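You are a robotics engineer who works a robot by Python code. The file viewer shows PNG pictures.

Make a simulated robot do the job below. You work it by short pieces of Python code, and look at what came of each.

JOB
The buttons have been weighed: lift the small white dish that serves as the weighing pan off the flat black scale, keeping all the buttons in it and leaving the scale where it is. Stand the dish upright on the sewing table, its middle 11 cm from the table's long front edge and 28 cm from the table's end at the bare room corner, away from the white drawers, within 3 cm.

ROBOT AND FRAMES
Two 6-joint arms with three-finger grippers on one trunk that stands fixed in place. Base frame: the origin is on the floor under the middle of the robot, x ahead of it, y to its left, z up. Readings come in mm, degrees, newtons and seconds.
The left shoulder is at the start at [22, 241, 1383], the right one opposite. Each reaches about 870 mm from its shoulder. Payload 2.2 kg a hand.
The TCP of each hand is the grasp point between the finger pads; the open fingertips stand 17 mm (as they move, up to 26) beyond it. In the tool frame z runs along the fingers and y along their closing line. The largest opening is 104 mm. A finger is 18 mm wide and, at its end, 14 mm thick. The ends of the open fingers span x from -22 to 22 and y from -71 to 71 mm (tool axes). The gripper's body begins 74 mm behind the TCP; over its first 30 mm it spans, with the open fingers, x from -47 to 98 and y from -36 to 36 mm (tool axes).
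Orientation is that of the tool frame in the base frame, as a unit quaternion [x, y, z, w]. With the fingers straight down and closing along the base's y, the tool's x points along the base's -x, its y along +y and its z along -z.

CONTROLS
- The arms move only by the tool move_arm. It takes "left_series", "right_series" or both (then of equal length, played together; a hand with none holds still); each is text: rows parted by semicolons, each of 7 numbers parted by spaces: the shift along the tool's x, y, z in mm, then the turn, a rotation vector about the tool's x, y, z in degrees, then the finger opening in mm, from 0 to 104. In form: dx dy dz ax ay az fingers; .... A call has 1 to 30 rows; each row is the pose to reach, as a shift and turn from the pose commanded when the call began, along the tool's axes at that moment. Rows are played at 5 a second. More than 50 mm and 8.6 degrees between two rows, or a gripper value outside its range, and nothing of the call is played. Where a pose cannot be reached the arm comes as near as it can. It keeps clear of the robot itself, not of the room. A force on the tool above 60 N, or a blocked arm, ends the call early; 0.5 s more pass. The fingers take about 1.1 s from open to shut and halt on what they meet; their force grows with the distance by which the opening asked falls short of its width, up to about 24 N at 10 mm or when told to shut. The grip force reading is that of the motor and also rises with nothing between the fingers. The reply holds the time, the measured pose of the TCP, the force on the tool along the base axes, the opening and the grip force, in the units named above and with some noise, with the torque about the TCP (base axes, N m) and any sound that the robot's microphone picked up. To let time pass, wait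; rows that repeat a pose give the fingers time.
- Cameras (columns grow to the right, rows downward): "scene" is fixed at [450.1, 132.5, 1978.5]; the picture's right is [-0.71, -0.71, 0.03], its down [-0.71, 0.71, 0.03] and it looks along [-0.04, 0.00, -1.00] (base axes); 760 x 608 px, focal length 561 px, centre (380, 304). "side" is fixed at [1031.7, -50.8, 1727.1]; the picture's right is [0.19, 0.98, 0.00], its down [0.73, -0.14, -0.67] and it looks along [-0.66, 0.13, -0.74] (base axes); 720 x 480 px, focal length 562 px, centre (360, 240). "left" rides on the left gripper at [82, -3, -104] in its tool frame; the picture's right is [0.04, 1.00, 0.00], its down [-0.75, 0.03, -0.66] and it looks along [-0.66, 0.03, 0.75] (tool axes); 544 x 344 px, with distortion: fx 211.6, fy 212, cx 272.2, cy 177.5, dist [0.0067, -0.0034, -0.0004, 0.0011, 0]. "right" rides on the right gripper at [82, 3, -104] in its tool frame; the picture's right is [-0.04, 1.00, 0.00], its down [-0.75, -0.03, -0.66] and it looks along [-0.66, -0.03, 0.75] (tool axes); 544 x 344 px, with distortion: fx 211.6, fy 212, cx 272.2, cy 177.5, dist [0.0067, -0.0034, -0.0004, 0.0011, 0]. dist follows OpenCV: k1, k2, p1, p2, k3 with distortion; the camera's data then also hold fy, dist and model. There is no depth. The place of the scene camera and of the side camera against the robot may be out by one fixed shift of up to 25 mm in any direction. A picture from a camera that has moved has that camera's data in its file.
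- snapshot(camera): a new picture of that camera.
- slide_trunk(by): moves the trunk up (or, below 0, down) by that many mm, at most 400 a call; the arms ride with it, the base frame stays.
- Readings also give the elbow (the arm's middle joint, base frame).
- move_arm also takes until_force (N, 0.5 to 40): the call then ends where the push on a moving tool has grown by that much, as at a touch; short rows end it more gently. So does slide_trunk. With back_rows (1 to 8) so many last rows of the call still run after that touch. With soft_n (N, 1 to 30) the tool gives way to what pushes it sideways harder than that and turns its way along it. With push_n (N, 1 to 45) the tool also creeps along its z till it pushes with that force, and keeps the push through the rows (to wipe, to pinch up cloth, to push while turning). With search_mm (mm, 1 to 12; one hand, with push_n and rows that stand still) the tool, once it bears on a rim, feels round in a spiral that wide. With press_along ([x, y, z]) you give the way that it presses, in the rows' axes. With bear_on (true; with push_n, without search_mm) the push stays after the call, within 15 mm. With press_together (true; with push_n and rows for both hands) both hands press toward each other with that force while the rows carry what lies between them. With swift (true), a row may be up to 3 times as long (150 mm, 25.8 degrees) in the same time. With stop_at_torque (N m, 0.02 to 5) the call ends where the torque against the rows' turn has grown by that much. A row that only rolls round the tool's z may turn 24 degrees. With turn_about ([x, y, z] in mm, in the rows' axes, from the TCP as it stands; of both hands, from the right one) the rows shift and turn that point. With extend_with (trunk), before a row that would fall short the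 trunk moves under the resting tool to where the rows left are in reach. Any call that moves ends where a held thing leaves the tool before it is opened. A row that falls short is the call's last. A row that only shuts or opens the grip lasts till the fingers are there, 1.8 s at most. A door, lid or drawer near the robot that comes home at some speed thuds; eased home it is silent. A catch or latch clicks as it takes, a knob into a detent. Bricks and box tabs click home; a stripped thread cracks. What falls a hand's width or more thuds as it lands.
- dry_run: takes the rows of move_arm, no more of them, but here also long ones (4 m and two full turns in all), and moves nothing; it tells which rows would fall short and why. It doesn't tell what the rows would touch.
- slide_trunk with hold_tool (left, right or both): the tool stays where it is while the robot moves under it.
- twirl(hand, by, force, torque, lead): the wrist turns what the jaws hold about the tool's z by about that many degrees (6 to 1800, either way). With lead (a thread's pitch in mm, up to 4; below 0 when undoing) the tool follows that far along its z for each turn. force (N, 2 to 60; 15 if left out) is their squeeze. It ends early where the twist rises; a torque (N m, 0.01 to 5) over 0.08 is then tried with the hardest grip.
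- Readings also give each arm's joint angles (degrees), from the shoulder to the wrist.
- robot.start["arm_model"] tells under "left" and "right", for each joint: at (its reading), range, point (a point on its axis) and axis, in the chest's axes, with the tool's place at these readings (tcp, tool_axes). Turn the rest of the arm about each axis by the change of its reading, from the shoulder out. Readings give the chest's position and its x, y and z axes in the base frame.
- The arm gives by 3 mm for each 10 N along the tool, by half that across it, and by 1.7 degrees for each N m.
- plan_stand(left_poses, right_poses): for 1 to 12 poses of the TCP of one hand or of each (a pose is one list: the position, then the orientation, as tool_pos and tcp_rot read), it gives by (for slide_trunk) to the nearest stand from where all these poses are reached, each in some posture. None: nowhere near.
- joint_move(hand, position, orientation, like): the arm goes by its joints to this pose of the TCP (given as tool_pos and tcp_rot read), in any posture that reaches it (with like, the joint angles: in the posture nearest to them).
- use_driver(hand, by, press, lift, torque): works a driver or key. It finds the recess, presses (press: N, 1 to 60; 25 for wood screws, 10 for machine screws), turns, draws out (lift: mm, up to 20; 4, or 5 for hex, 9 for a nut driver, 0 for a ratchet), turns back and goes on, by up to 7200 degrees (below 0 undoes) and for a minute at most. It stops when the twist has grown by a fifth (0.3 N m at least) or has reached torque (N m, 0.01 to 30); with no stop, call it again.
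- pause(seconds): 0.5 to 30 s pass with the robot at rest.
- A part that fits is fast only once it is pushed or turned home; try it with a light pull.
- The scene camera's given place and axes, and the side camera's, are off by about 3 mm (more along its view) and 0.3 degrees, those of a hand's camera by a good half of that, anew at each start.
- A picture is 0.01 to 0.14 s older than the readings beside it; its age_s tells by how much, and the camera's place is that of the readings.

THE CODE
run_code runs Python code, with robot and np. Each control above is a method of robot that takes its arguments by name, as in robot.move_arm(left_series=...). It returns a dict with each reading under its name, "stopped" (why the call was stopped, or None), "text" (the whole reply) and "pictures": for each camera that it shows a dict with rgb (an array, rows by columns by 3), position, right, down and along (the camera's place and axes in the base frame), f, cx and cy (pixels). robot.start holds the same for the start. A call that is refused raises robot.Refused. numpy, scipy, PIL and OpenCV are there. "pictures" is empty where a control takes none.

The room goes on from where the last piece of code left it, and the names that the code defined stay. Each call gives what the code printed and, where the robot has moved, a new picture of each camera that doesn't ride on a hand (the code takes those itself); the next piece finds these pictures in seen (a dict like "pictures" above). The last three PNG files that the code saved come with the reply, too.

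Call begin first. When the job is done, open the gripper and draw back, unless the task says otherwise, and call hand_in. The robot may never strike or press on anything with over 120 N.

Request:
begin()

```text
The code runs in /workdir/runs/start0.
time_s: 0.0
left_tool_pos: [305.2, 412.5, 1007.1]
left_tcp_rot: [0.0, 1.0, 0.001, 0.0]
left_ft_force: [-0.2, -0.4, -0.2]
left_moment: [-0.01, -0.01, 0.02]
left_width: 103.9
left_finger_force: 0.2
left_joint angles: [-12.4, 60.6, 0.0, 122.9, 58.4, -94.3, 28.3]
left_elbow: [14.8, 540.2, 1213.2]
right_tool_pos: [484.9, -406.2, 986.6]
right_tcp_rot: [-0.001, 1.0, 0.0, 0.001]
right_ft_force: [0.1, 0.2, -0.3]
right_moment: [0.0, 0.01, -0.03]
right_width: 104.1
right_finger_force: 0.0
right_joint angles: [25.1, 24.5, 0.0, 85.7, 23.7, -110.8, -2.0]
right_elbow: [179.3, -381.6, 1112.8]
trunk travel left (down, up): [-575.0, 167.0]
chest position: [3.3, 0.7, 1382.9]
chest axes: [[1.0, 0.0, -0.0071], [0.0, 1.0, -0.0001], [0.0071, 0.0001, 1.0]]
at 0 s; pictures: scene, side
```

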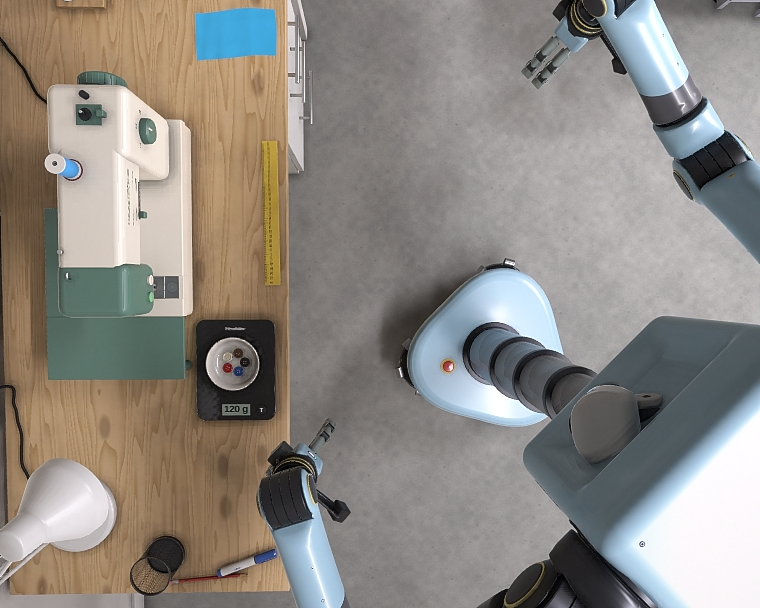

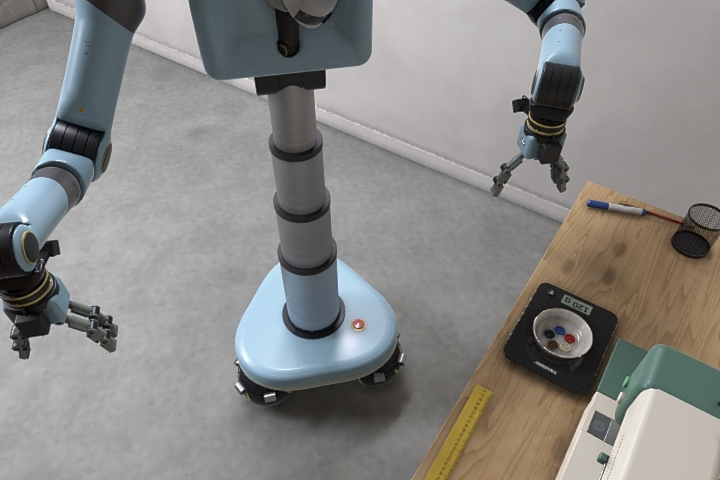

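```python
import numpy as np, cv2
from PIL import Image
print(robot.start.keys())
print({k:v for k,v in robot.start.items() if k not in('pictures','text')})
P0={}
for c in ['scene','side','left','right']:
    r=robot.snapshot(camera=c)
    P0[c]=r['pictures'][c]
    print(c,{k:v for k,v in P0[c].items() if k!='rgb'})
def save(im,name,box=None,s=1):
    if isinstance(im,dict): im=im['rgb']
    I=Image.fromarray(np.asarray(im).astype(np.uint8))
    if box: I=I.crop(box)
    if s!=1: I=I.resize((int(I.width*s),int(I.height*s)),Image.BICUBIC)
    I.save(name)
save(P0['scene'],'a.png',(0,300,380,608),3)
save(P0['side'],'b.png',(460,160,720,420),4)
save(P0['left'],'c.png',None,2)
```

```text
dict_keys(['stopped', 'text', 'time_s', 'left_tool_pos', 'left_tcp_rot', 'left_ft_force', 'left_moment', 'left_width', 'left_finger_force', 'left_joint angles', 'left_elbow', 'right_tool_pos', 'right_tcp_rot', 'right_ft_force', 'right_moment', 'right_width', 'right_finger_force', 'right_joint angles', 'right_elbow', 'trunk travel left (down, up)', 'chest position', 'chest axes', 'pictures', 'arm_model'])
{'stopped': None, 'time_s': 0.0, 'left_tool_pos': [305.2, 412.5, 1007.1], 'left_tcp_rot': [0.0, 1.0, 0.001, 0.0], 'left_ft_force': [-0.2, -0.4, -0.2], 'left_moment': [-0.01, -0.01, 0.02], 'left_width': 103.9, 'left_finger_force': 0.2, 'left_joint angles': [-12.4, 60.6, 0.0, 122.9, 58.4, -94.3, 28.3], 'left_elbow': [14.8, 540.2, 1213.2], 'right_tool_pos': [484.9, -406.2, 986.6], 'right_tcp_rot': [-0.001, 1.0, 0.0, 0.001], 'right_ft_force': [0.1, 0.2, -0.3], 'right_moment': [0.0, 0.01, -0.03], 'right_width': 104.1, 'right_finger_force': 0.0, 'right_joint angles': [25.1, 24.5, 0.0, 85.7, 23.7, -110.8, -2.0], 'right_elbow': [179.3, -381.6, 1112.8], 'trunk travel left (down, up)': [-575.0, 167.0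], 'chest position': [3.3, 0.7, 1382.9], 'chest axes': [[1.0, 0.0, -0.0071], [0.0, 1.0, -0.0001], [0.0071, 0.0001, 1.0]], 'arm_model': {'left': {'at': [-12.4, 60.61, 0.0, 122.92, 58.44, -94.26, 28.35], 'range': [[-66.0, 170.0], [-23.0, 147.0], [0.0, 0.0], [2.0, 144.0], [-164.0, 164.0], [-115.0, 115.0], [-172.0, 172.0]], 'point': [[19.6, 170.1, 0.3], [19.6, 241.1, 0.3], [8.8, 330.8, -49.1], [13.2, 540.1, -170.7], [115.6, 514.4, -178.4], [304.5, 412.4, -161.0], [304.9, 412.4, -216.0]], 'axis': [[0.0, -1.0, -0.0001], [0.9767, 0.0, -0.2144], [0.0, 0.0, 0.0], [-0.1869, -0.4907, -0.8511], [-0.8771, 0.4735, -0.0804], [-0.4748, -0.8801, -0.0034], [-0.0071, 0.0, 1.0]], 'slides': [False, False, False, False, False, False, False], 'tcp': [306.0, 412.4, -373.2], 'tool_axes': [[-1.0, 0.0, -0.0071], [0.0, 1.0, 0.0], [0.0071, 0.0, -1.0]]}, 'right': {'at': [25.11, 24.46, 0.0, 85.69, 23.68, -110.81, -1.99], 'range': [[-66.0, 170.0], [-23.0, 147.0], [0.0, 0.0], [2.0, 144.0], [-164.0, 164.0], [-115.0, 115.0], [-172.0, 172.0]], 'point': [[19.6, -170.3, 0.2], [19.6, -241.3, 0.2], [59.4, -283.9, -84.6], [179.8, -383.4, -269.7], [283.9, -399.1, -259.0], [484.7, -405.8, -181.1], [485.0, -405.8, -236.1]], 'axis': [[0.0, -1.0, -0.0001], [-0.9054, 0.0, -0.4247], [0.0, 0.0, 0.0], [-0.1758, -0.9103, 0.3748], [0.9318, -0.0311, 0.3616], [-0.0335, -0.9994, 0.0004], [0.0068, -0.0006, -1.0]], 'slides': [False, False, False, False, False, False, False], 'tcp': [486.1, -405.9, -393.3], 'tool_axes': [[-1.0, -0.0011, -0.0068], [-0.0011, 1.0, -0.0006], [0.0068, -0.0006, -1.0]]}}}
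scene {'position': array([ 450.1,  132.5, 1978.5]), 'right': array([-0.7068, -0.7068,  0.0285]), 'down': array([-0.7061,  0.7074,  0.0313]), 'along': array([-0.0422,  0.002 , -0.9991]), 'f': 561.3, 'cx': 380.0, 'cy': 304.0, 'age_s': 0.03}
side {'position': array([1031.7,  -50.8, 1727.1]), 'right': array([0.1934, 0.9811, 0.    ]), 'down': array([ 0.7303, -0.1439, -0.6678]), 'along': array([-0.6552,  0.1291, -0.7444]), 'f': 562.3, 'cx': 360.0, 'cy': 240.0, 'age_s': 0.044}
left {'position': array([ 223.2,  409.1, 1111.4]), 'right': array([-4.110e-02,  9.992e-01, -2.000e-04]), 'down': array([0.7542, 0.0312, 0.6559]), 'along': array([ 0.6554,  0.0269, -0.7548]), 'f': 211.6, 'cx': 272.2, 'cy': 177.5, 'fy': 212.0, 'dist': array([ 0.0067, -0.0034, -0.0004,  0.0011,  0.    ]), 'model': 'radial', 'age_s': 0.027}
right {'position': array([ 404.6, -401.8, 1090.7]), 'right': array([ 0.0387,  0.9992, -0.0018]), 'down': array([ 0.7538, -0.0281,  0.6565]), 'along': array([ 0.656 , -0.0268, -0.7543]), 'f': 211.6, 'cx': 272.2, 'cy': 177.5, 'fy': 212.0, 'dist': array([ 0.0067, -0.0034, -0.0004,  0.0011,  0.    ]), 'model': 'radial', 'age_s': 0.054}
at 0 s; pictures: a.png, b.png, c.png
```

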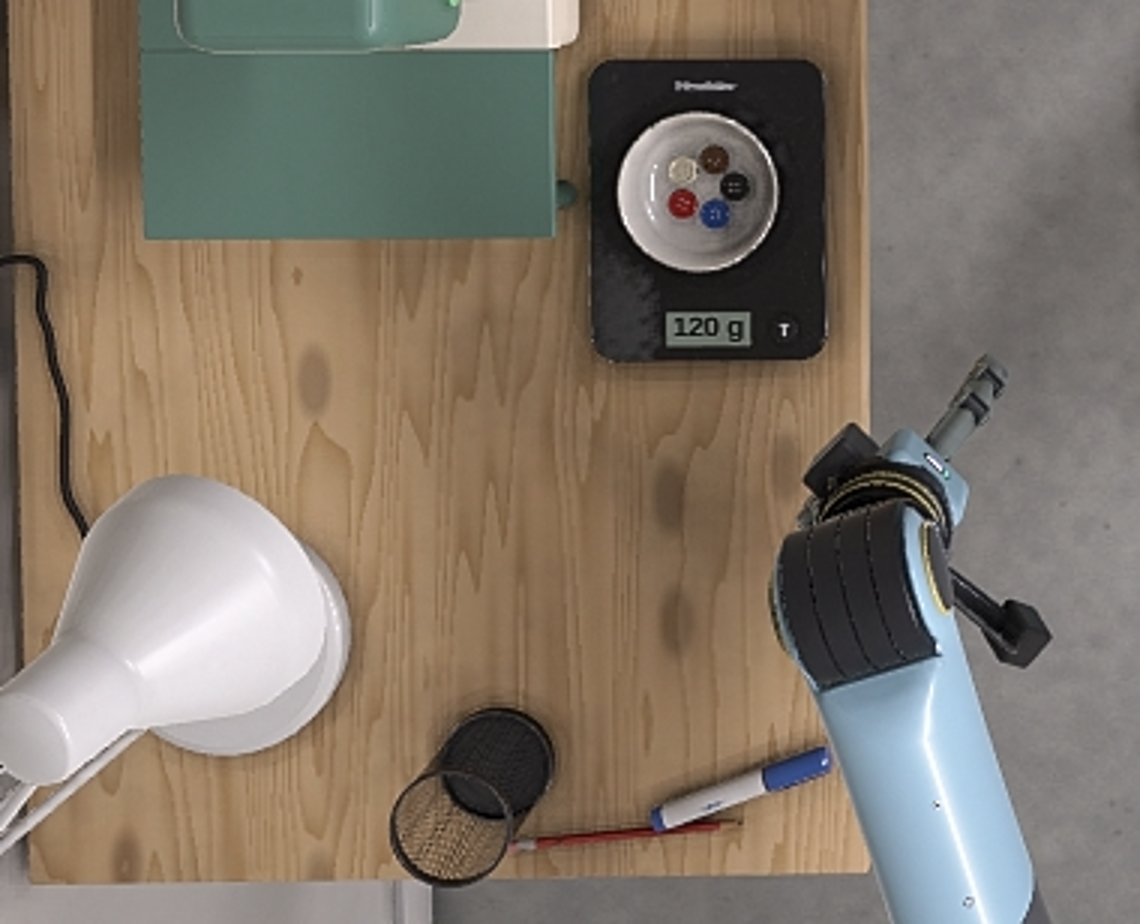

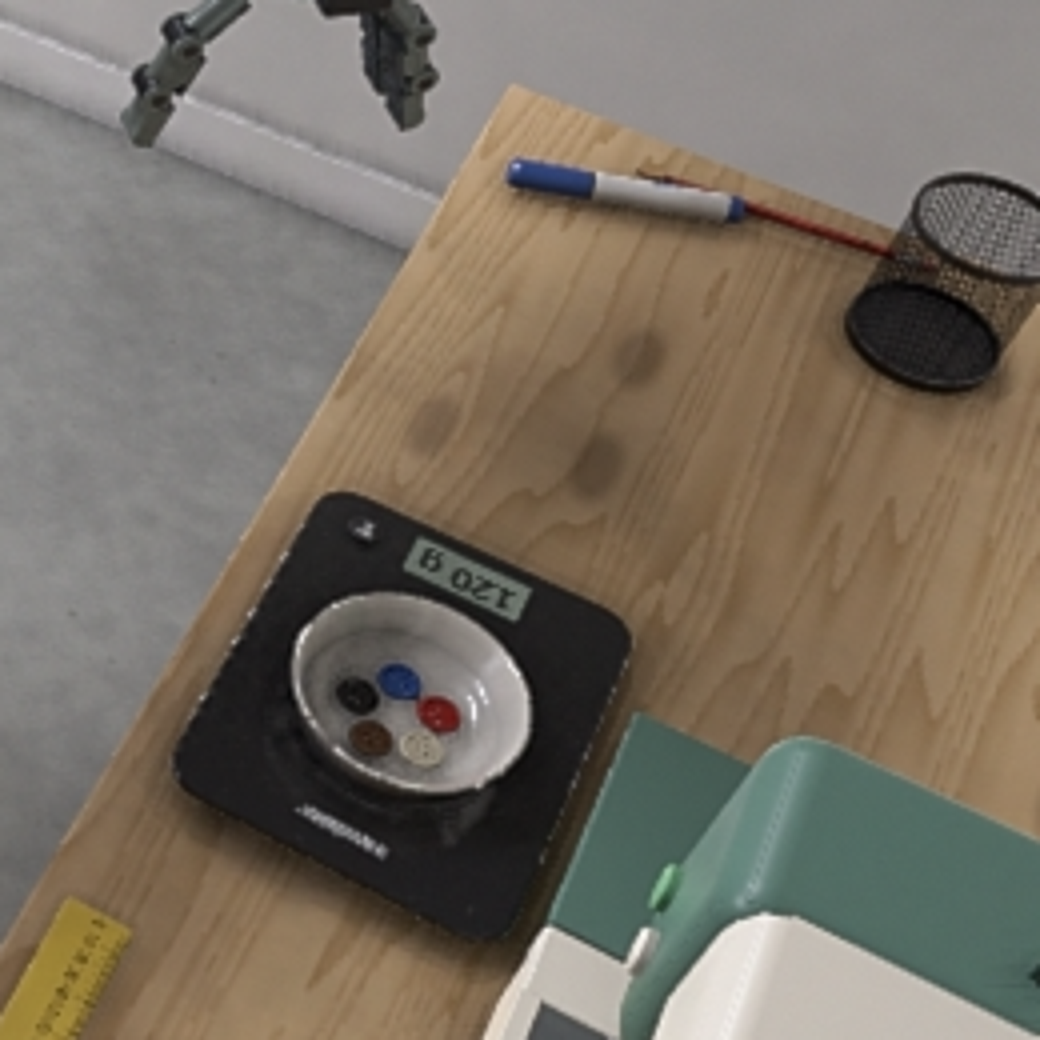

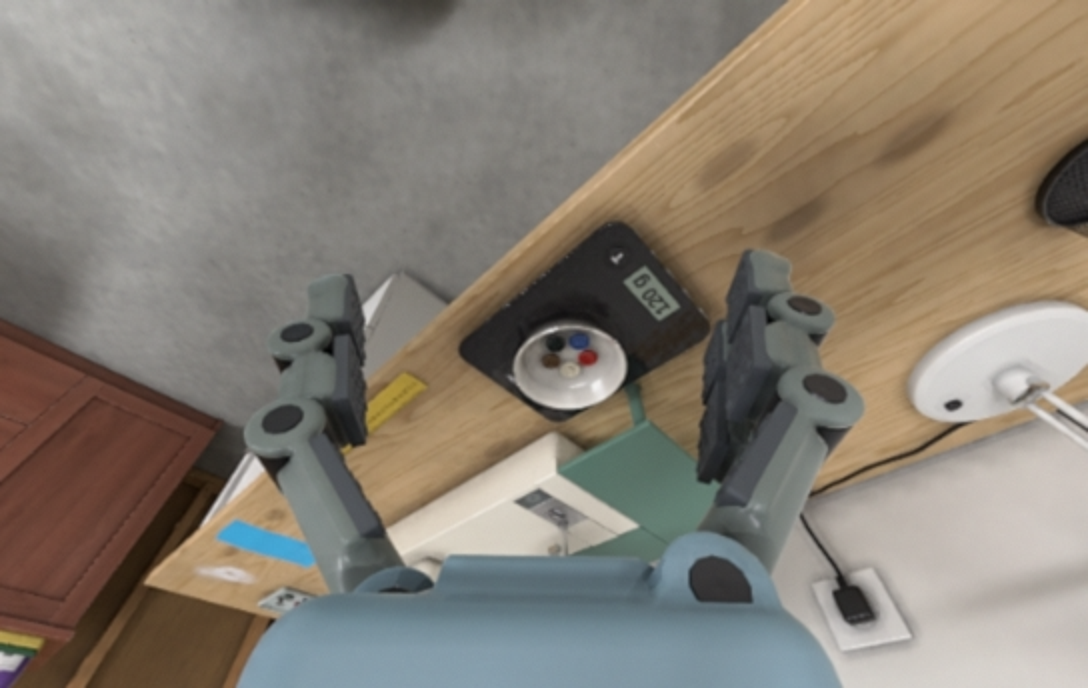

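```python
def ray(P,u,v):
    if 'dist' in P:
        K=np.array([[P['f'],0,P['cx']],[0,P['fy'],P['cy']],[0,0,1]])
        x,y=cv2.undistortPoints(np.array([[[u,v]]],float),K,np.array(P['dist']))[0,0]
    else:
        x=(u-P['cx'])/P['f'];y=(v-P['cy'])/P['f']
    d=np.array(P['along'])+x*np.array(P['right'])+y*np.array(P['down'])
    return np.array(P['position'],float),d/np.linalg.norm(d)
def tri(*obs):
    A=np.zeros((3,3));b=np.zeros(3);R=[]
    for P,u,v in obs:
        o,d=ray(P,u,v);M=np.eye(3)-np.outer(d,d);A+=M;b+=M@o;R.append((o,M))
    X=np.linalg.solve(A,b)
    return X,[round(float(np.linalg.norm(M@(X-o))),1) for o,M in R]
def onz(P,u,v,z):
    o,d=ray(P,u,v);return o+d*(z-o[2])/d[2]
def proj(P,X):
    d=np.array(X,float)-P['position'];c=np.array([d@P['right'],d@P['down'],d@P['along']])
    if 'dist' in P:
        K=np.array([[P['f'],0,P['cx']],[0,P['fy'],P['cy']],[0,0,1]])
        return cv2.projectPoints(c.reshape(1,3),np.zeros(3),np.zeros(3),K,np.array(P['dist']))[0].ravel()
    return np.array([P['cx']+P['f']*c[0]/c[2],P['cy']+P['f']*c[1]/c[2]])
np.set_printoptions(precision=1,suppress=True)
S,D,L=P0['scene'],P0['side'],P0['left']
print('corner',tri((S,290,590.7),(D,588,181.3)))
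print('dish',tri((S,232.7,363.7),(D,563,333.3)),tri((S,232.7,363.7),(L,285,182.5)),tri((D,563,333.3),(L,285,182.5)))
print('T',tri((S,784/3,300+329/3),(D,460+364/4,160+527/4)),tri((S,784/3,300+329/3),(L,617/2,258/2)),tri((D,460+364/4,160+527/4),(L,617/2,258/2)))
print('red',tri((S,683/3,300+203/3),(D,460+438/4,160+714/4)),tri((S,683/3,300+203/3),(L,587/2,357/2)),tri((D,460+438/4,160+714/4),(L,587/2,357/2)))
print('ruler corner',tri((S,280,285),(D,460+70/4,160+898/4)))
save(P0['scene'],'a.png',(180,300,300,430),8)
save(P0['right'],'b.png',None,2)
save(P0['left'],'c.png',(200,90,380,230),6)
```

```text
corner (array([ 93.2, 724.5, 757.9]), [2.9, 2.9])
dish (array([530.8, 441.9, 805.4]), [2.4, 2.4]) (array([532.3, 449.3, 770.5]), [0.4, 0.4]) (array([520.5, 451.1, 785.8]), [3.4, 3.4])
T (array([419.8, 474. , 783.4]), [1.1, 1.1]) (array([418.4, 486.4, 739.9]), [1.1, 1.1]) (array([407.1, 484.3, 763.5]), [1.8, 1.8])
red (array([533.6, 460.3, 785.6]), [2.0, 2.0]) (array([535.2, 468.7, 752.7]), [1.3, 1.3]) (array([524.3, 469.8, 767.2]), [2.3, 2.3])
ruler corner (array([581.1, 260.3, 762. ]), [2.1, 2.1])
at 0 s; pictures: a.png, b.png, c.png
```

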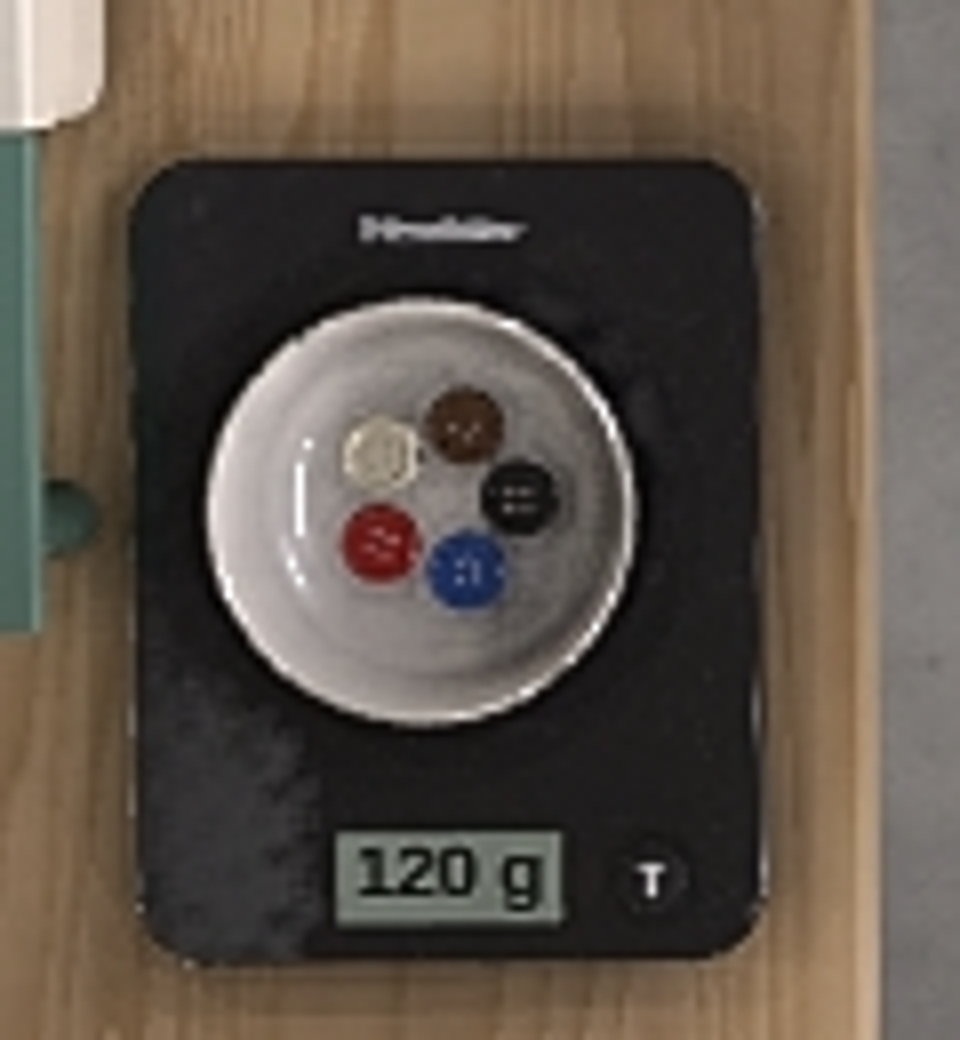

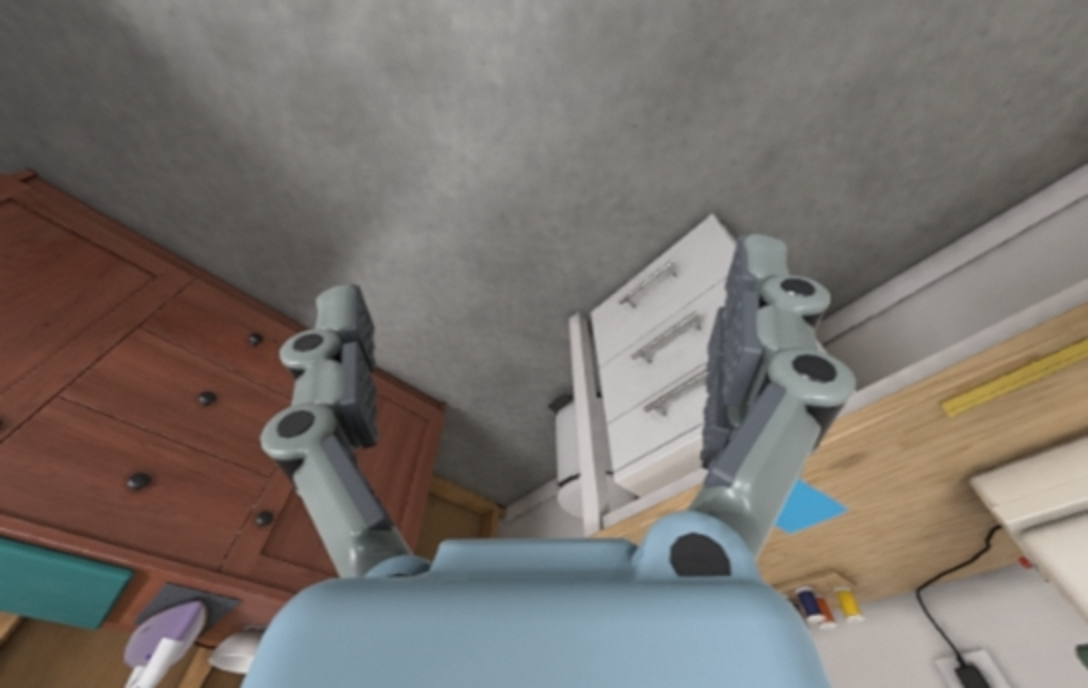

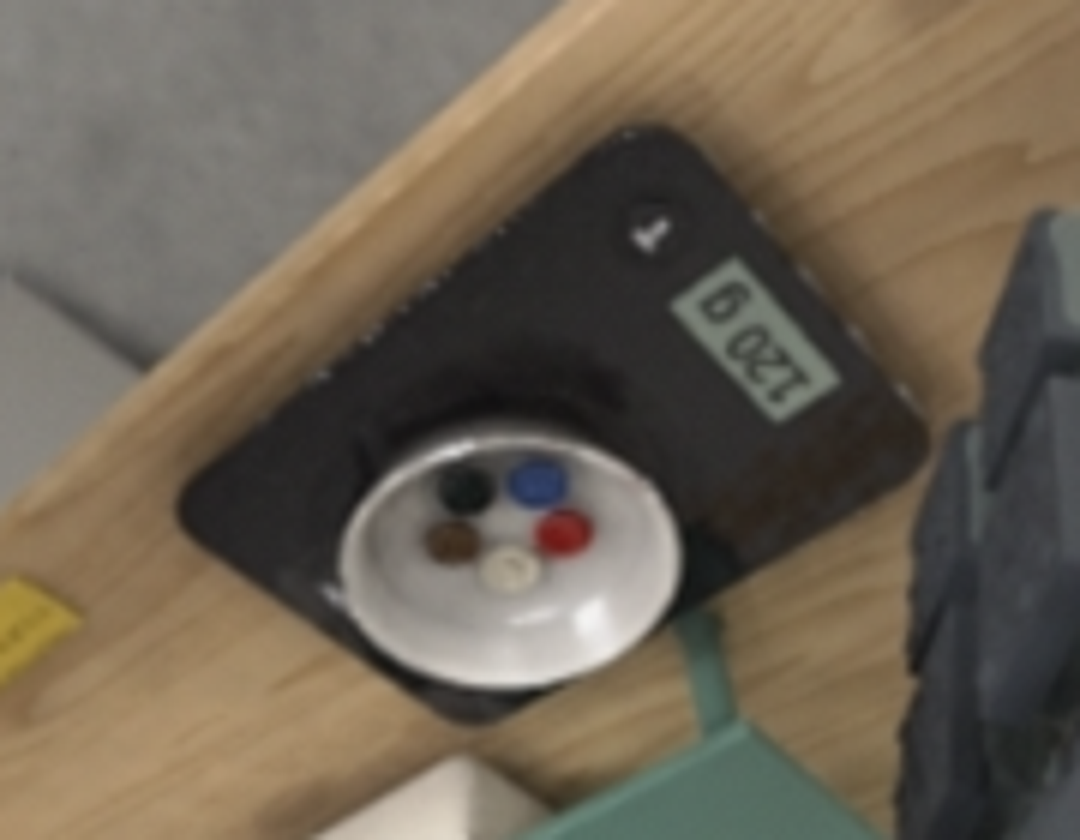

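```python
from scipy.spatial.transform import Rotation as Rot
ST={'r':robot.start}
CMD={'p':np.array(robot.start['left_tool_pos'],float),'R':Rot.from_quat(robot.start['left_tcp_rot']),'w':104}
def show(r):
    print('t',r['time_s'],'stop',r['stopped'],'pos',r['left_tool_pos'],'q',r['left_tcp_rot'],'F',r['left_ft_force'],'M',r['left_moment'],'w',r['left_width'],'gf',r['left_finger_force'],'J',r['left_joint angles'],'elb',r['left_elbow'])
def rows_to(p,R=None,w=None,step=30,astep=6,ease=False,hold=0,n=None):
    p=np.array(p,float);R=CMD['R'] if R is None else R;w=CMD['w'] if w is None else w
    d=CMD['R'].inv().apply(p-CMD['p']);rv=np.degrees((CMD['R'].inv()*R).as_rotvec())
    if n is None:
        n=max(1,int(np.ceil(max(np.linalg.norm(d)/step,np.linalg.norm(rv)/astep)*(1.57 if ease else 1))))
    out=[]
    for i in range(1,n+1):
        s=i/n
        if ease: s=(1-np.cos(np.pi*s))/2
        out.append(' '.join('%.2f'%x for x in [*(d*s),*(rv*s),w]))
    out+= [out[-1]]*hold
    return ';'.join(out),p,R,w
def go(p,R=None,w=None,step=30,astep=6,ease=False,hold=0,n=None,**kw):
    s,p,R,w=rows_to(p,R,w,step,astep,ease,hold,n)
    r=robot.move_arm(left_series=s,**kw)
    ST['r']=r
    if r['stopped'] or np.linalg.norm(np.array(r['left_tool_pos'])-p)>5:
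        print('NOTE',r['text'])
        CMD.update(p=np.array(r['left_tool_pos'],float),R=Rot.from_quat(r['left_tcp_rot']),w=w)
    else: CMD.update(p=p,R=R,w=w)
    show(r);return r
def dry(p,R=None):
    s,*_=rows_to(p,R,None,step=45,astep=8)
    print(robot.dry_run(left_series=s)['text'])
def snap(c='left'):
    return robot.snapshot(camera=c)['pictures'][c]
R0=Rot.from_quat([0,1,0,0])
def yaw(a): return Rot.from_euler('z',a,degrees=True)*R0
V=[L]
dry([400,440,930],R0)
r=go([400,440,930],R0,ease=True,hold=2)
V.append(snap())
save(V[-1],'a.png',None,2)
```

```text
every row is in reach
t 1.9 stop None pos [400.8, 440.6, 930.8] q [0.0, 1.0, 0.0, -0.001] F [-0.4, -0.6, -0.8] M [0.02, 0.01, -0.03] w 103.9 gf 0.0 J [7.1, 35.3, 0.0, 95.1, 35.9, -100.9, 3.0] elb [85.5, 441.0, 1109.1]
at 2 s; pictures: scene, side, a.png
```

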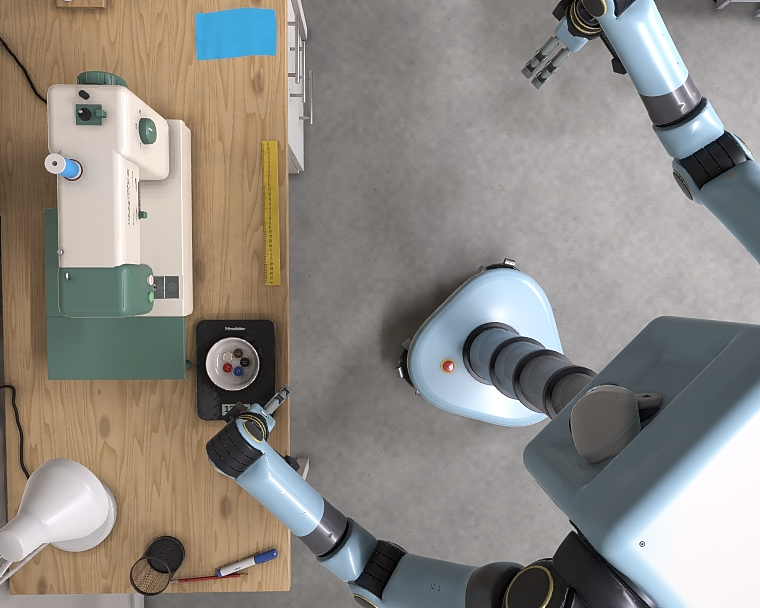

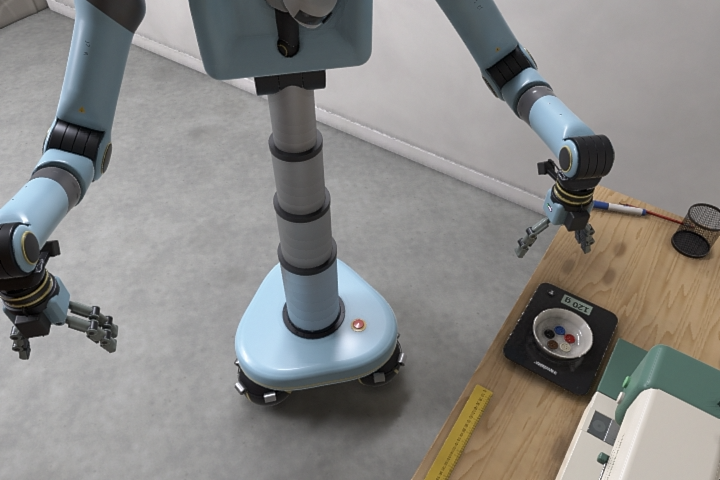

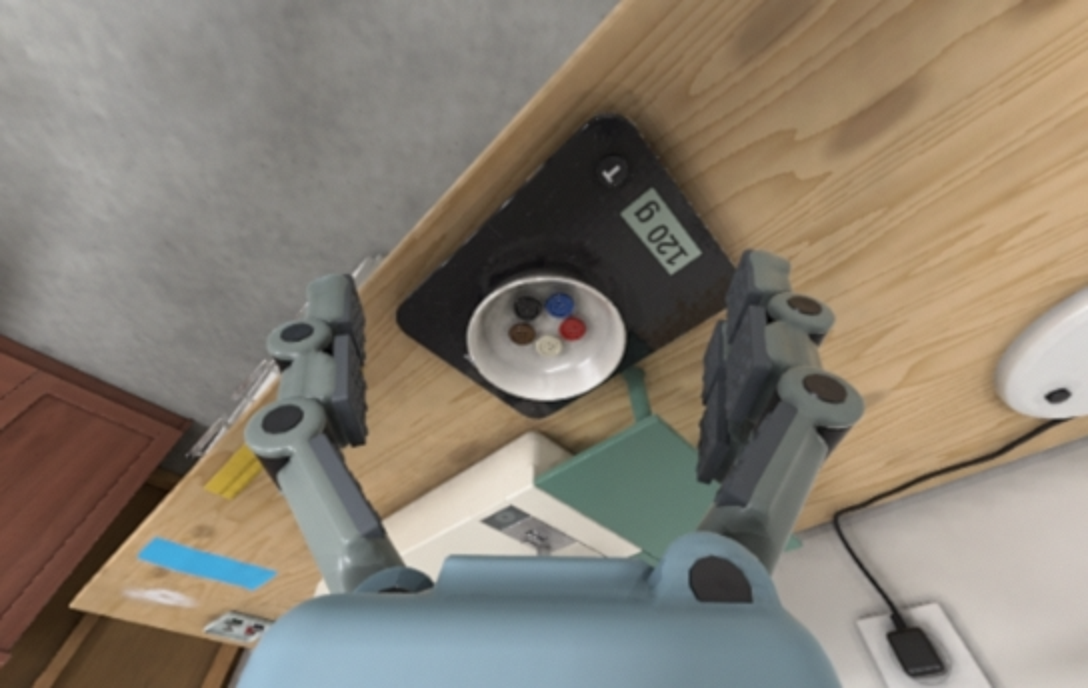

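```python
r=go([490,440,870],R0,ease=True,hold=3)
V.append(snap()); save(V[-1],'a.png',(150,20,400,220),4)
r=go([390,450,840],R0,ease=True,hold=3)
V.append(snap()); save(V[-1],'b.png',(150,80,400,280),4)
dry([440,540,850],yaw(-45))
r=go([440,540,850],yaw(-45),ease=True,hold=3)
V.append(snap()); save(V[-1],'c.png',None,2)
```

```text
t 3.8 stop None pos [493.0, 437.7, 872.9] q [0.0, 1.0, 0.001, 0.0] F [-0.6, -0.3, -0.2] M [-0.01, 0.01, 0.01] w 103.9 gf 0.0 J [24.9, 22.9, 0.0, 64.6, 20.8, -90.9, -9.6] elb [180.2, 374.0, 1110.1]
t 5.7 stop None pos [389.5, 450.3, 839.6] q [0.0, 1.0, 0.001, 0.0] F [0.7, -0.7, -0.6] M [-0.01, -0.01, -0.01] w 103.9 gf 0.2 J [4.9, 30.3, 0.0, 82.5, 30.2, -88.1, -3.8] elb [76.6, 412.9, 1091.7]
every row is in reach
t 8.8 stop None pos [441.1, 540.5, 849.6] q [0.381, 0.924, -0.002, 0.001] F [-0.7, -0.4, -0.1] M [0.01, -0.03, 0.01] w 103.9 gf 0.0 J [20.4, 34.0, 0.0, 58.2, 32.2, -83.1, -62.1] elb [149.2, 436.5, 1127.1]
at 9 s; pictures: scene, side, a.png, b.png, c.png
```

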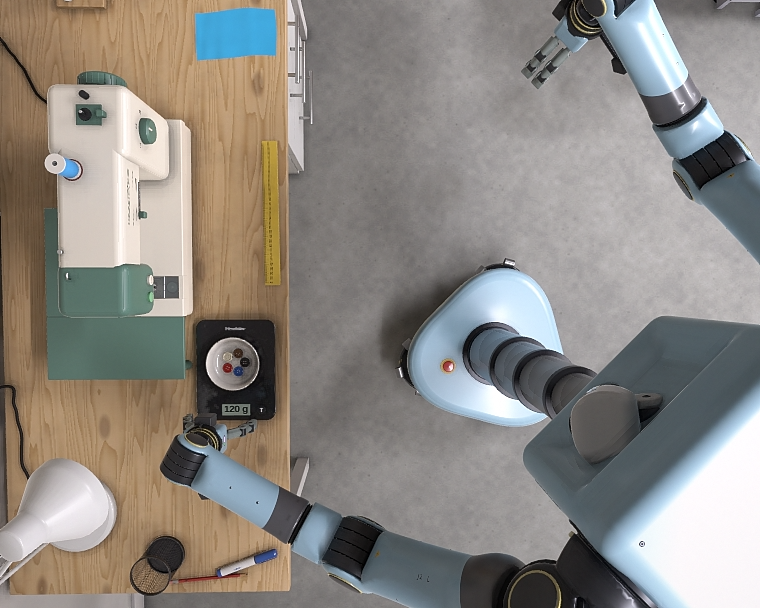

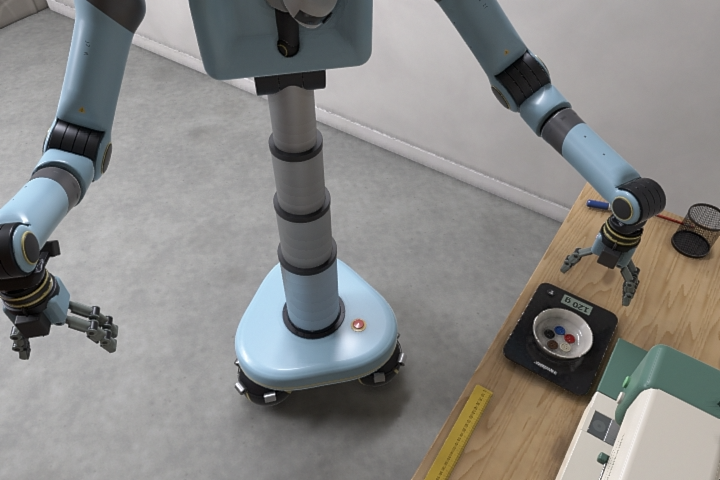

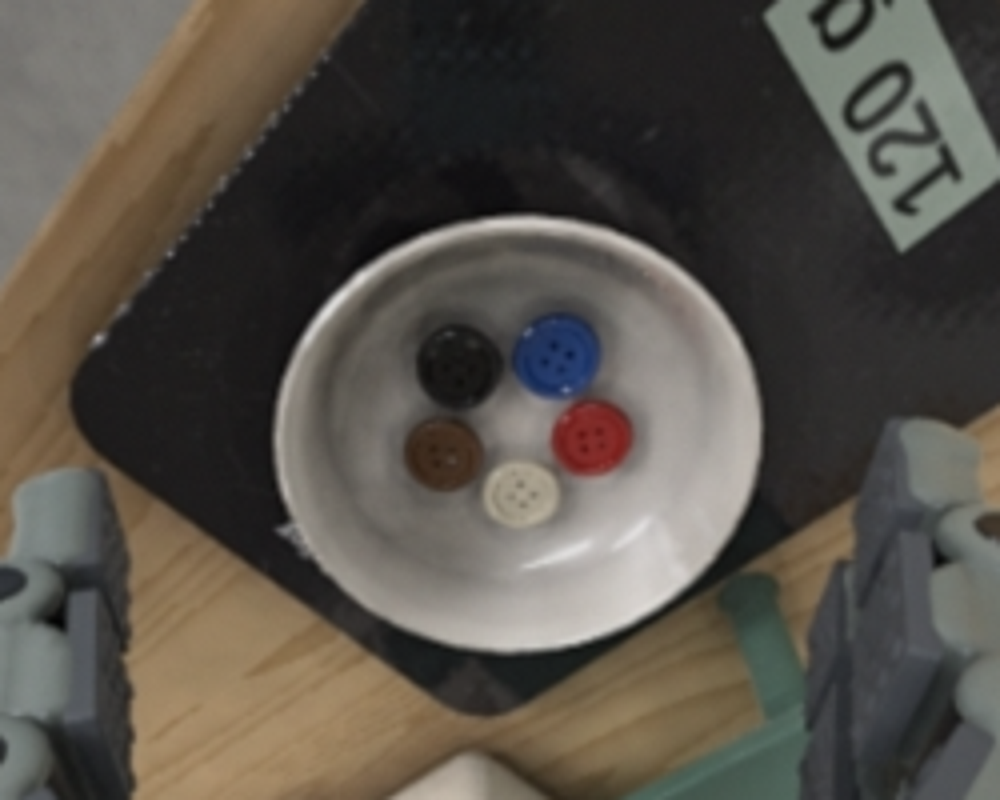

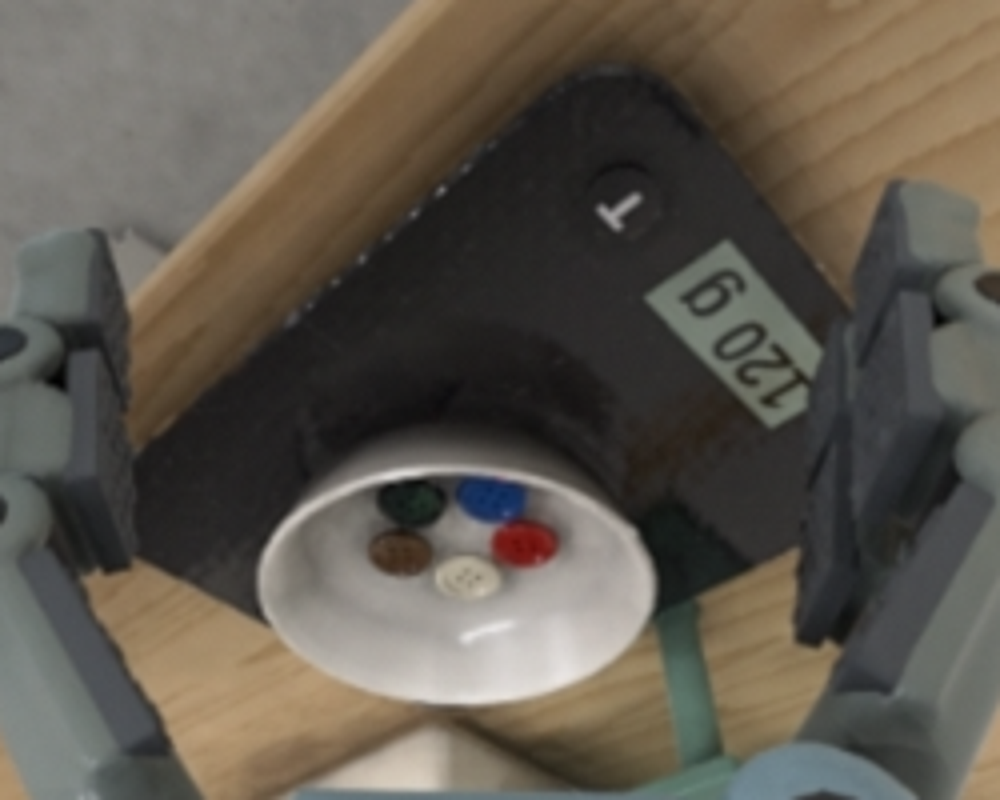

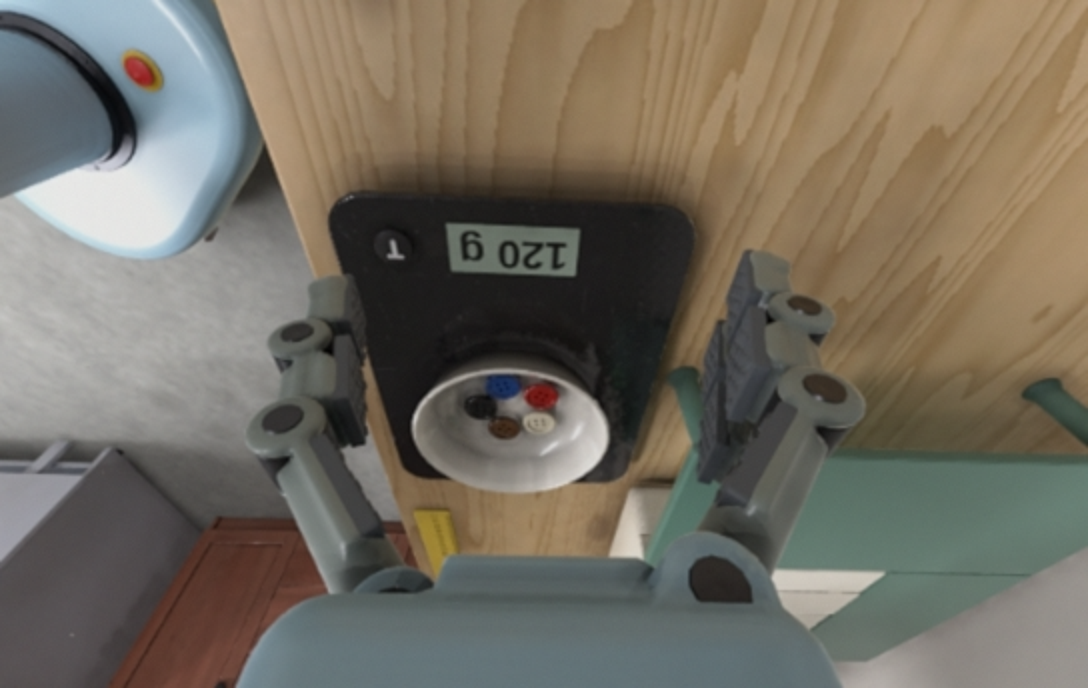

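```python
from scipy.optimize import least_squares
def c2(x,y): return (150+x/4-0.5+0.0,20+y/4-0.5)
def c3(x,y): return (150+x/4-0.5,80+y/4-0.5)
def h(x,y): return (x/2-0.5,y/2-0.5)
btn={'red':[(0,*h(587,357)),(1,*h(572,328)),(2,*c2(592,437)),(3,*c3(524,543)),(4,*h(541,396))],
'white':[(0,*h(570,370)),(1,*h(548,346)),(2,*c2(521,494)),(3,*c3(467,578)),(4,*h(539,423))],
'brown':[(0,*h(551,361)),(1,*h(522,333)),(2,*c2(444,454)),(3,*c3(400,552)),(4,*h(504,427))],
'black':[(1,*h(527,307)),(2,*c2(459,366)),(3,*c3(411,501)),(4,*h(480,406))],
'blue':[(1,*h(559,304)),(2,*c2(557,355)),(4,*h(503,385))],
'T':[(0,*h(617,258)),(1,*h(612,173)),(3,*c3(620,211)),(4,*h(393,248))],
'lcdA':[(1,*h(621,213)),(2,*c2(764,15)),(3,*c3(644,297)),(4,*h(451,272))],
'lcdB':[(1,*h(671,274)),(2,*c2(903,253)),(3,*c3(774,429)),(4,*h(576,277))]}
PT={}
for k,o in btn.items():
    X,e=tri(*[(V[i],u,v) for i,u,v in o]);PT[k]=X;print(k,X,e)
rim={2:[c2(*p) for p in [(275,440),(762,425),(520,214),(515,652),(340,285),(700,285),(690,590),(345,590)]],
3:[c3(*p) for p in [(258,580),(656,582),(460,703),(460,462),(320,668),(600,665)]],
4:[h(*p) for p in [(412,430),(609,435),(512,492)]],
1:[h(*p) for p in [(468,338),(626,335),(547,400)]]}
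def res(x):
    return [np.linalg.norm(onz(V[i],u,v,x[2])[:2]-x[:2])-x[3] for i in rim for u,v in rim[i]]
f=least_squares(res,[521,451,790,55]);print(f.x,f.fun)
```

```text
red [516.8 465.6 774.1] [1.0, 0.5, 0.7, 0.7, 0.3]
white [534.1 448.2 775.5] [0.4, 1.0, 0.5, 0.4, 0.4]
brown [523.  427.  774.2] [0.4, 0.6, 0.3, 0.7, 0.7]
black [498.6 430.7 774.2] [0.5, 0.4, 0.6, 0.7]
blue [495.5 454.6 773.2] [0.9, 0.7, 0.2]
T [401.1 480.1 771.8] [0.3, 1.2, 0.7, 1.9]
lcdA [426.4 489.8 770. ] [0.7, 0.4, 0.2, 0.4]
lcdB [469.7 533.1 769.7] [1.1, 0.6, 0.4, 0.3]
[514.1 445.6 798.7  57.2] [-0.2  0.2  0.4  0.1  0.5  0.2  1.3 -0.2 -0.2 -0.4  0.5 -0.2  0.4 -1.4
  0.3 -0.5 -1.  -0.5 -0.5  1.1]
at 9 s; pictures: none, as the robot has not moved
```

```python
DC=f.x[:2].copy()
from PIL import ImageDraw
def overlay(P,curves,name,box,s,gain=1.0):
    im=np.clip((P['rgb']/255.)**gain*255,0,255).astype(np.uint8)
    I=Image.fromarray(im).crop(box);I=I.resize((I.width*s,I.height*s),Image.BICUBIC);d=ImageDraw.Draw(I)
    for pts,col in curves:
        for X in pts:
            u,v=proj(P,X);x=(u+0.5-box[0])*s;y=(v+0.5-box[1])*s
            d.ellipse([x-1.5,y-1.5,x+1.5,y+1.5],fill=col)
    I.save(name)
def circ(c,r,z,n=48): return [[c[0]+r*np.cos(a),c[1]+r*np.sin(a),z] for a in np.linspace(0,2*np.pi,n,endpoint=False)]
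cv=[(circ(DC,57.2,798.7),'red'),(circ(DC,40,770),'lime'),(circ(DC,45,770),'cyan')]
overlay(V[3],cv,'a.png',(200,160,330,270),8,0.6)
overlay(V[4],cv,'b.png',(190,155,320,255),8,0.6)
overlay(V[2],cv,'c.png',(205,60,355,195),7,1.3)
```

```text
at 9 s; pictures: a.png, b.png, c.png
```

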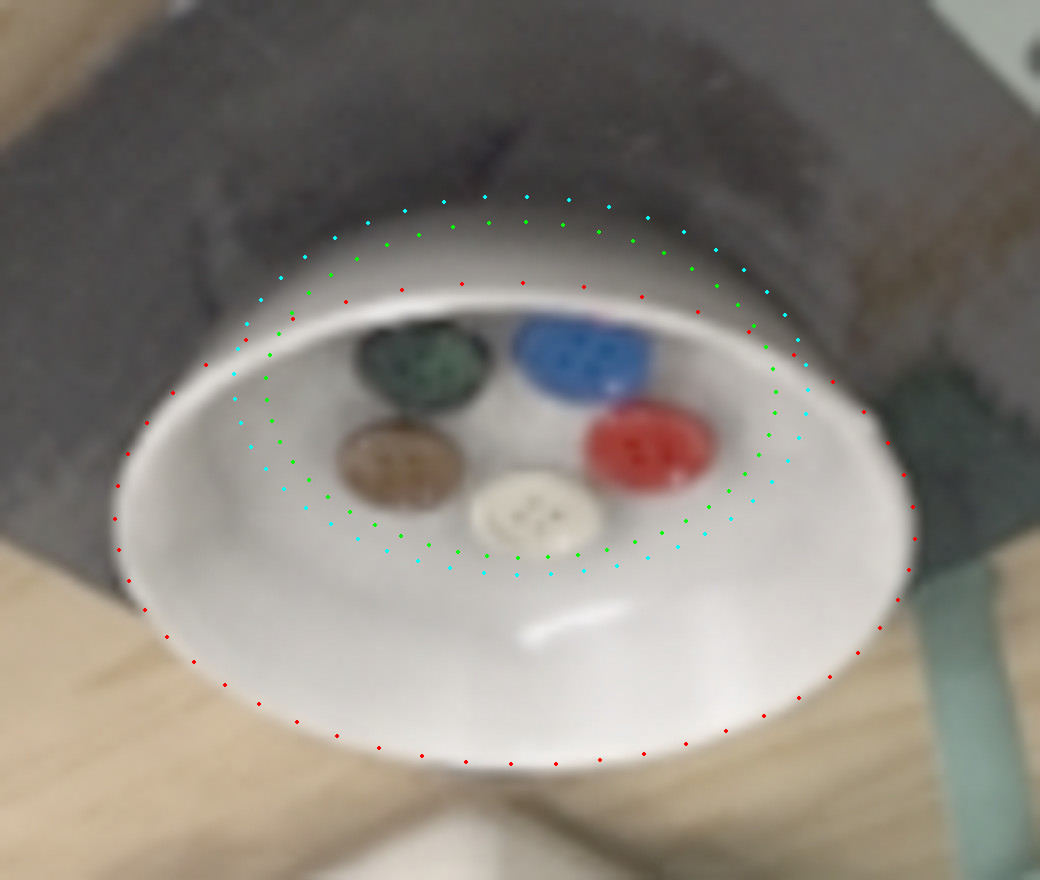

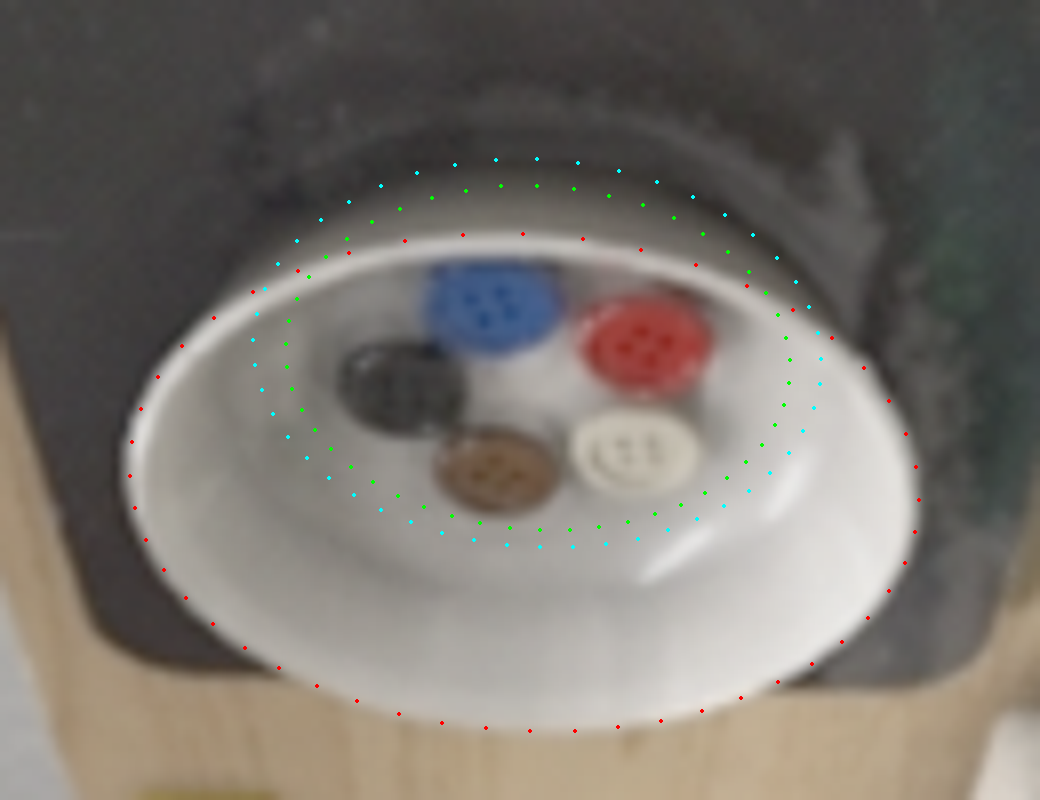

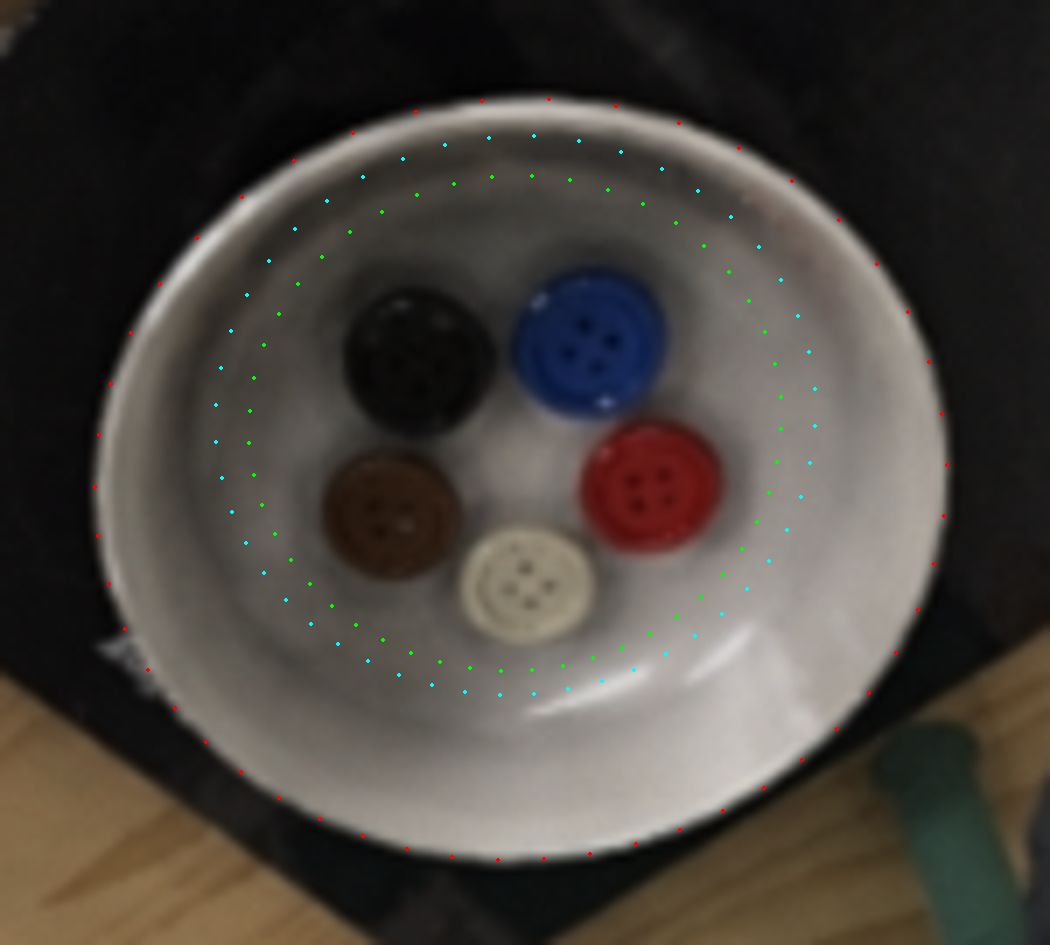

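```python
AM=robot.start['arm_model']['left']
def fk(J,r=None):
    r=r or ST['r']
    pts=[np.array(p,float) for p in AM['point']]+[np.array(AM['tcp'],float)]
    ax=[np.array(a,float) for a in AM['axis']]
    for i in range(7):
        if np.linalg.norm(ax[i])<0.5: continue
        Rr=Rot.from_rotvec(ax[i]/np.linalg.norm(ax[i])*np.radians(J[i]-AM['at'][i]))
        for j in range(i+1,8): pts[j]=pts[i]+Rr.apply(pts[j]-pts[i])
        for j in range(i+1,7): ax[j]=Rr.apply(ax[j])
    C=np.array(r['chest axes']);return np.array([np.array(r['chest position'])+p@C for p in pts])
print(fk(ST['r']['left_joint angles']))
# wall from baseboard in the side picture
OFF=np.array([-17,5,-11.5])
for u,v in [(105,44),(300,118),(560,222)]:
    X=onz(D,u,v,11.5)+OFF;print(X,(-X[0]+X[1])*.7071)
dry([290,540,930],yaw(45))
r=go([290,540,930],yaw(45),ease=True,hold=3)
V.append(snap()); save(V[-1],'c.png',None,2)
```

```text
[[  23.   170.8 1382.9]
 [  23.   241.8 1382.9]
 [  52.3  299.3 1302.7]
 [ 148.9  433.7 1126. ]
 [ 237.3  478.  1088.1]
 [ 441.5  541.5 1062.4]
 [ 441.6  541.3 1007.4]
 [ 441.8  540.7  850.2]]
[-2330.   -936.6     0. ] 985.2708228513598
[-1372.8   113.4     0. ] 1050.862837864572
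[-432.2 1099.5    0. ] 1083.0613836006694
every row is in reach
t 14.3 stop None pos [291.8, 539.6, 929.8] q [-0.383, 0.924, 0.0, -0.001] F [-1.1, 0.7, -0.6] M [-0.01, 0.03, 0.01] w 103.9 gf 0.0 J [-25.3, 71.4, 0.0, 100.5, 67.2, -68.2, 55.7] elb [3.9, 568.4, 1272.7]
at 14 s; pictures: scene, side, c.png
```

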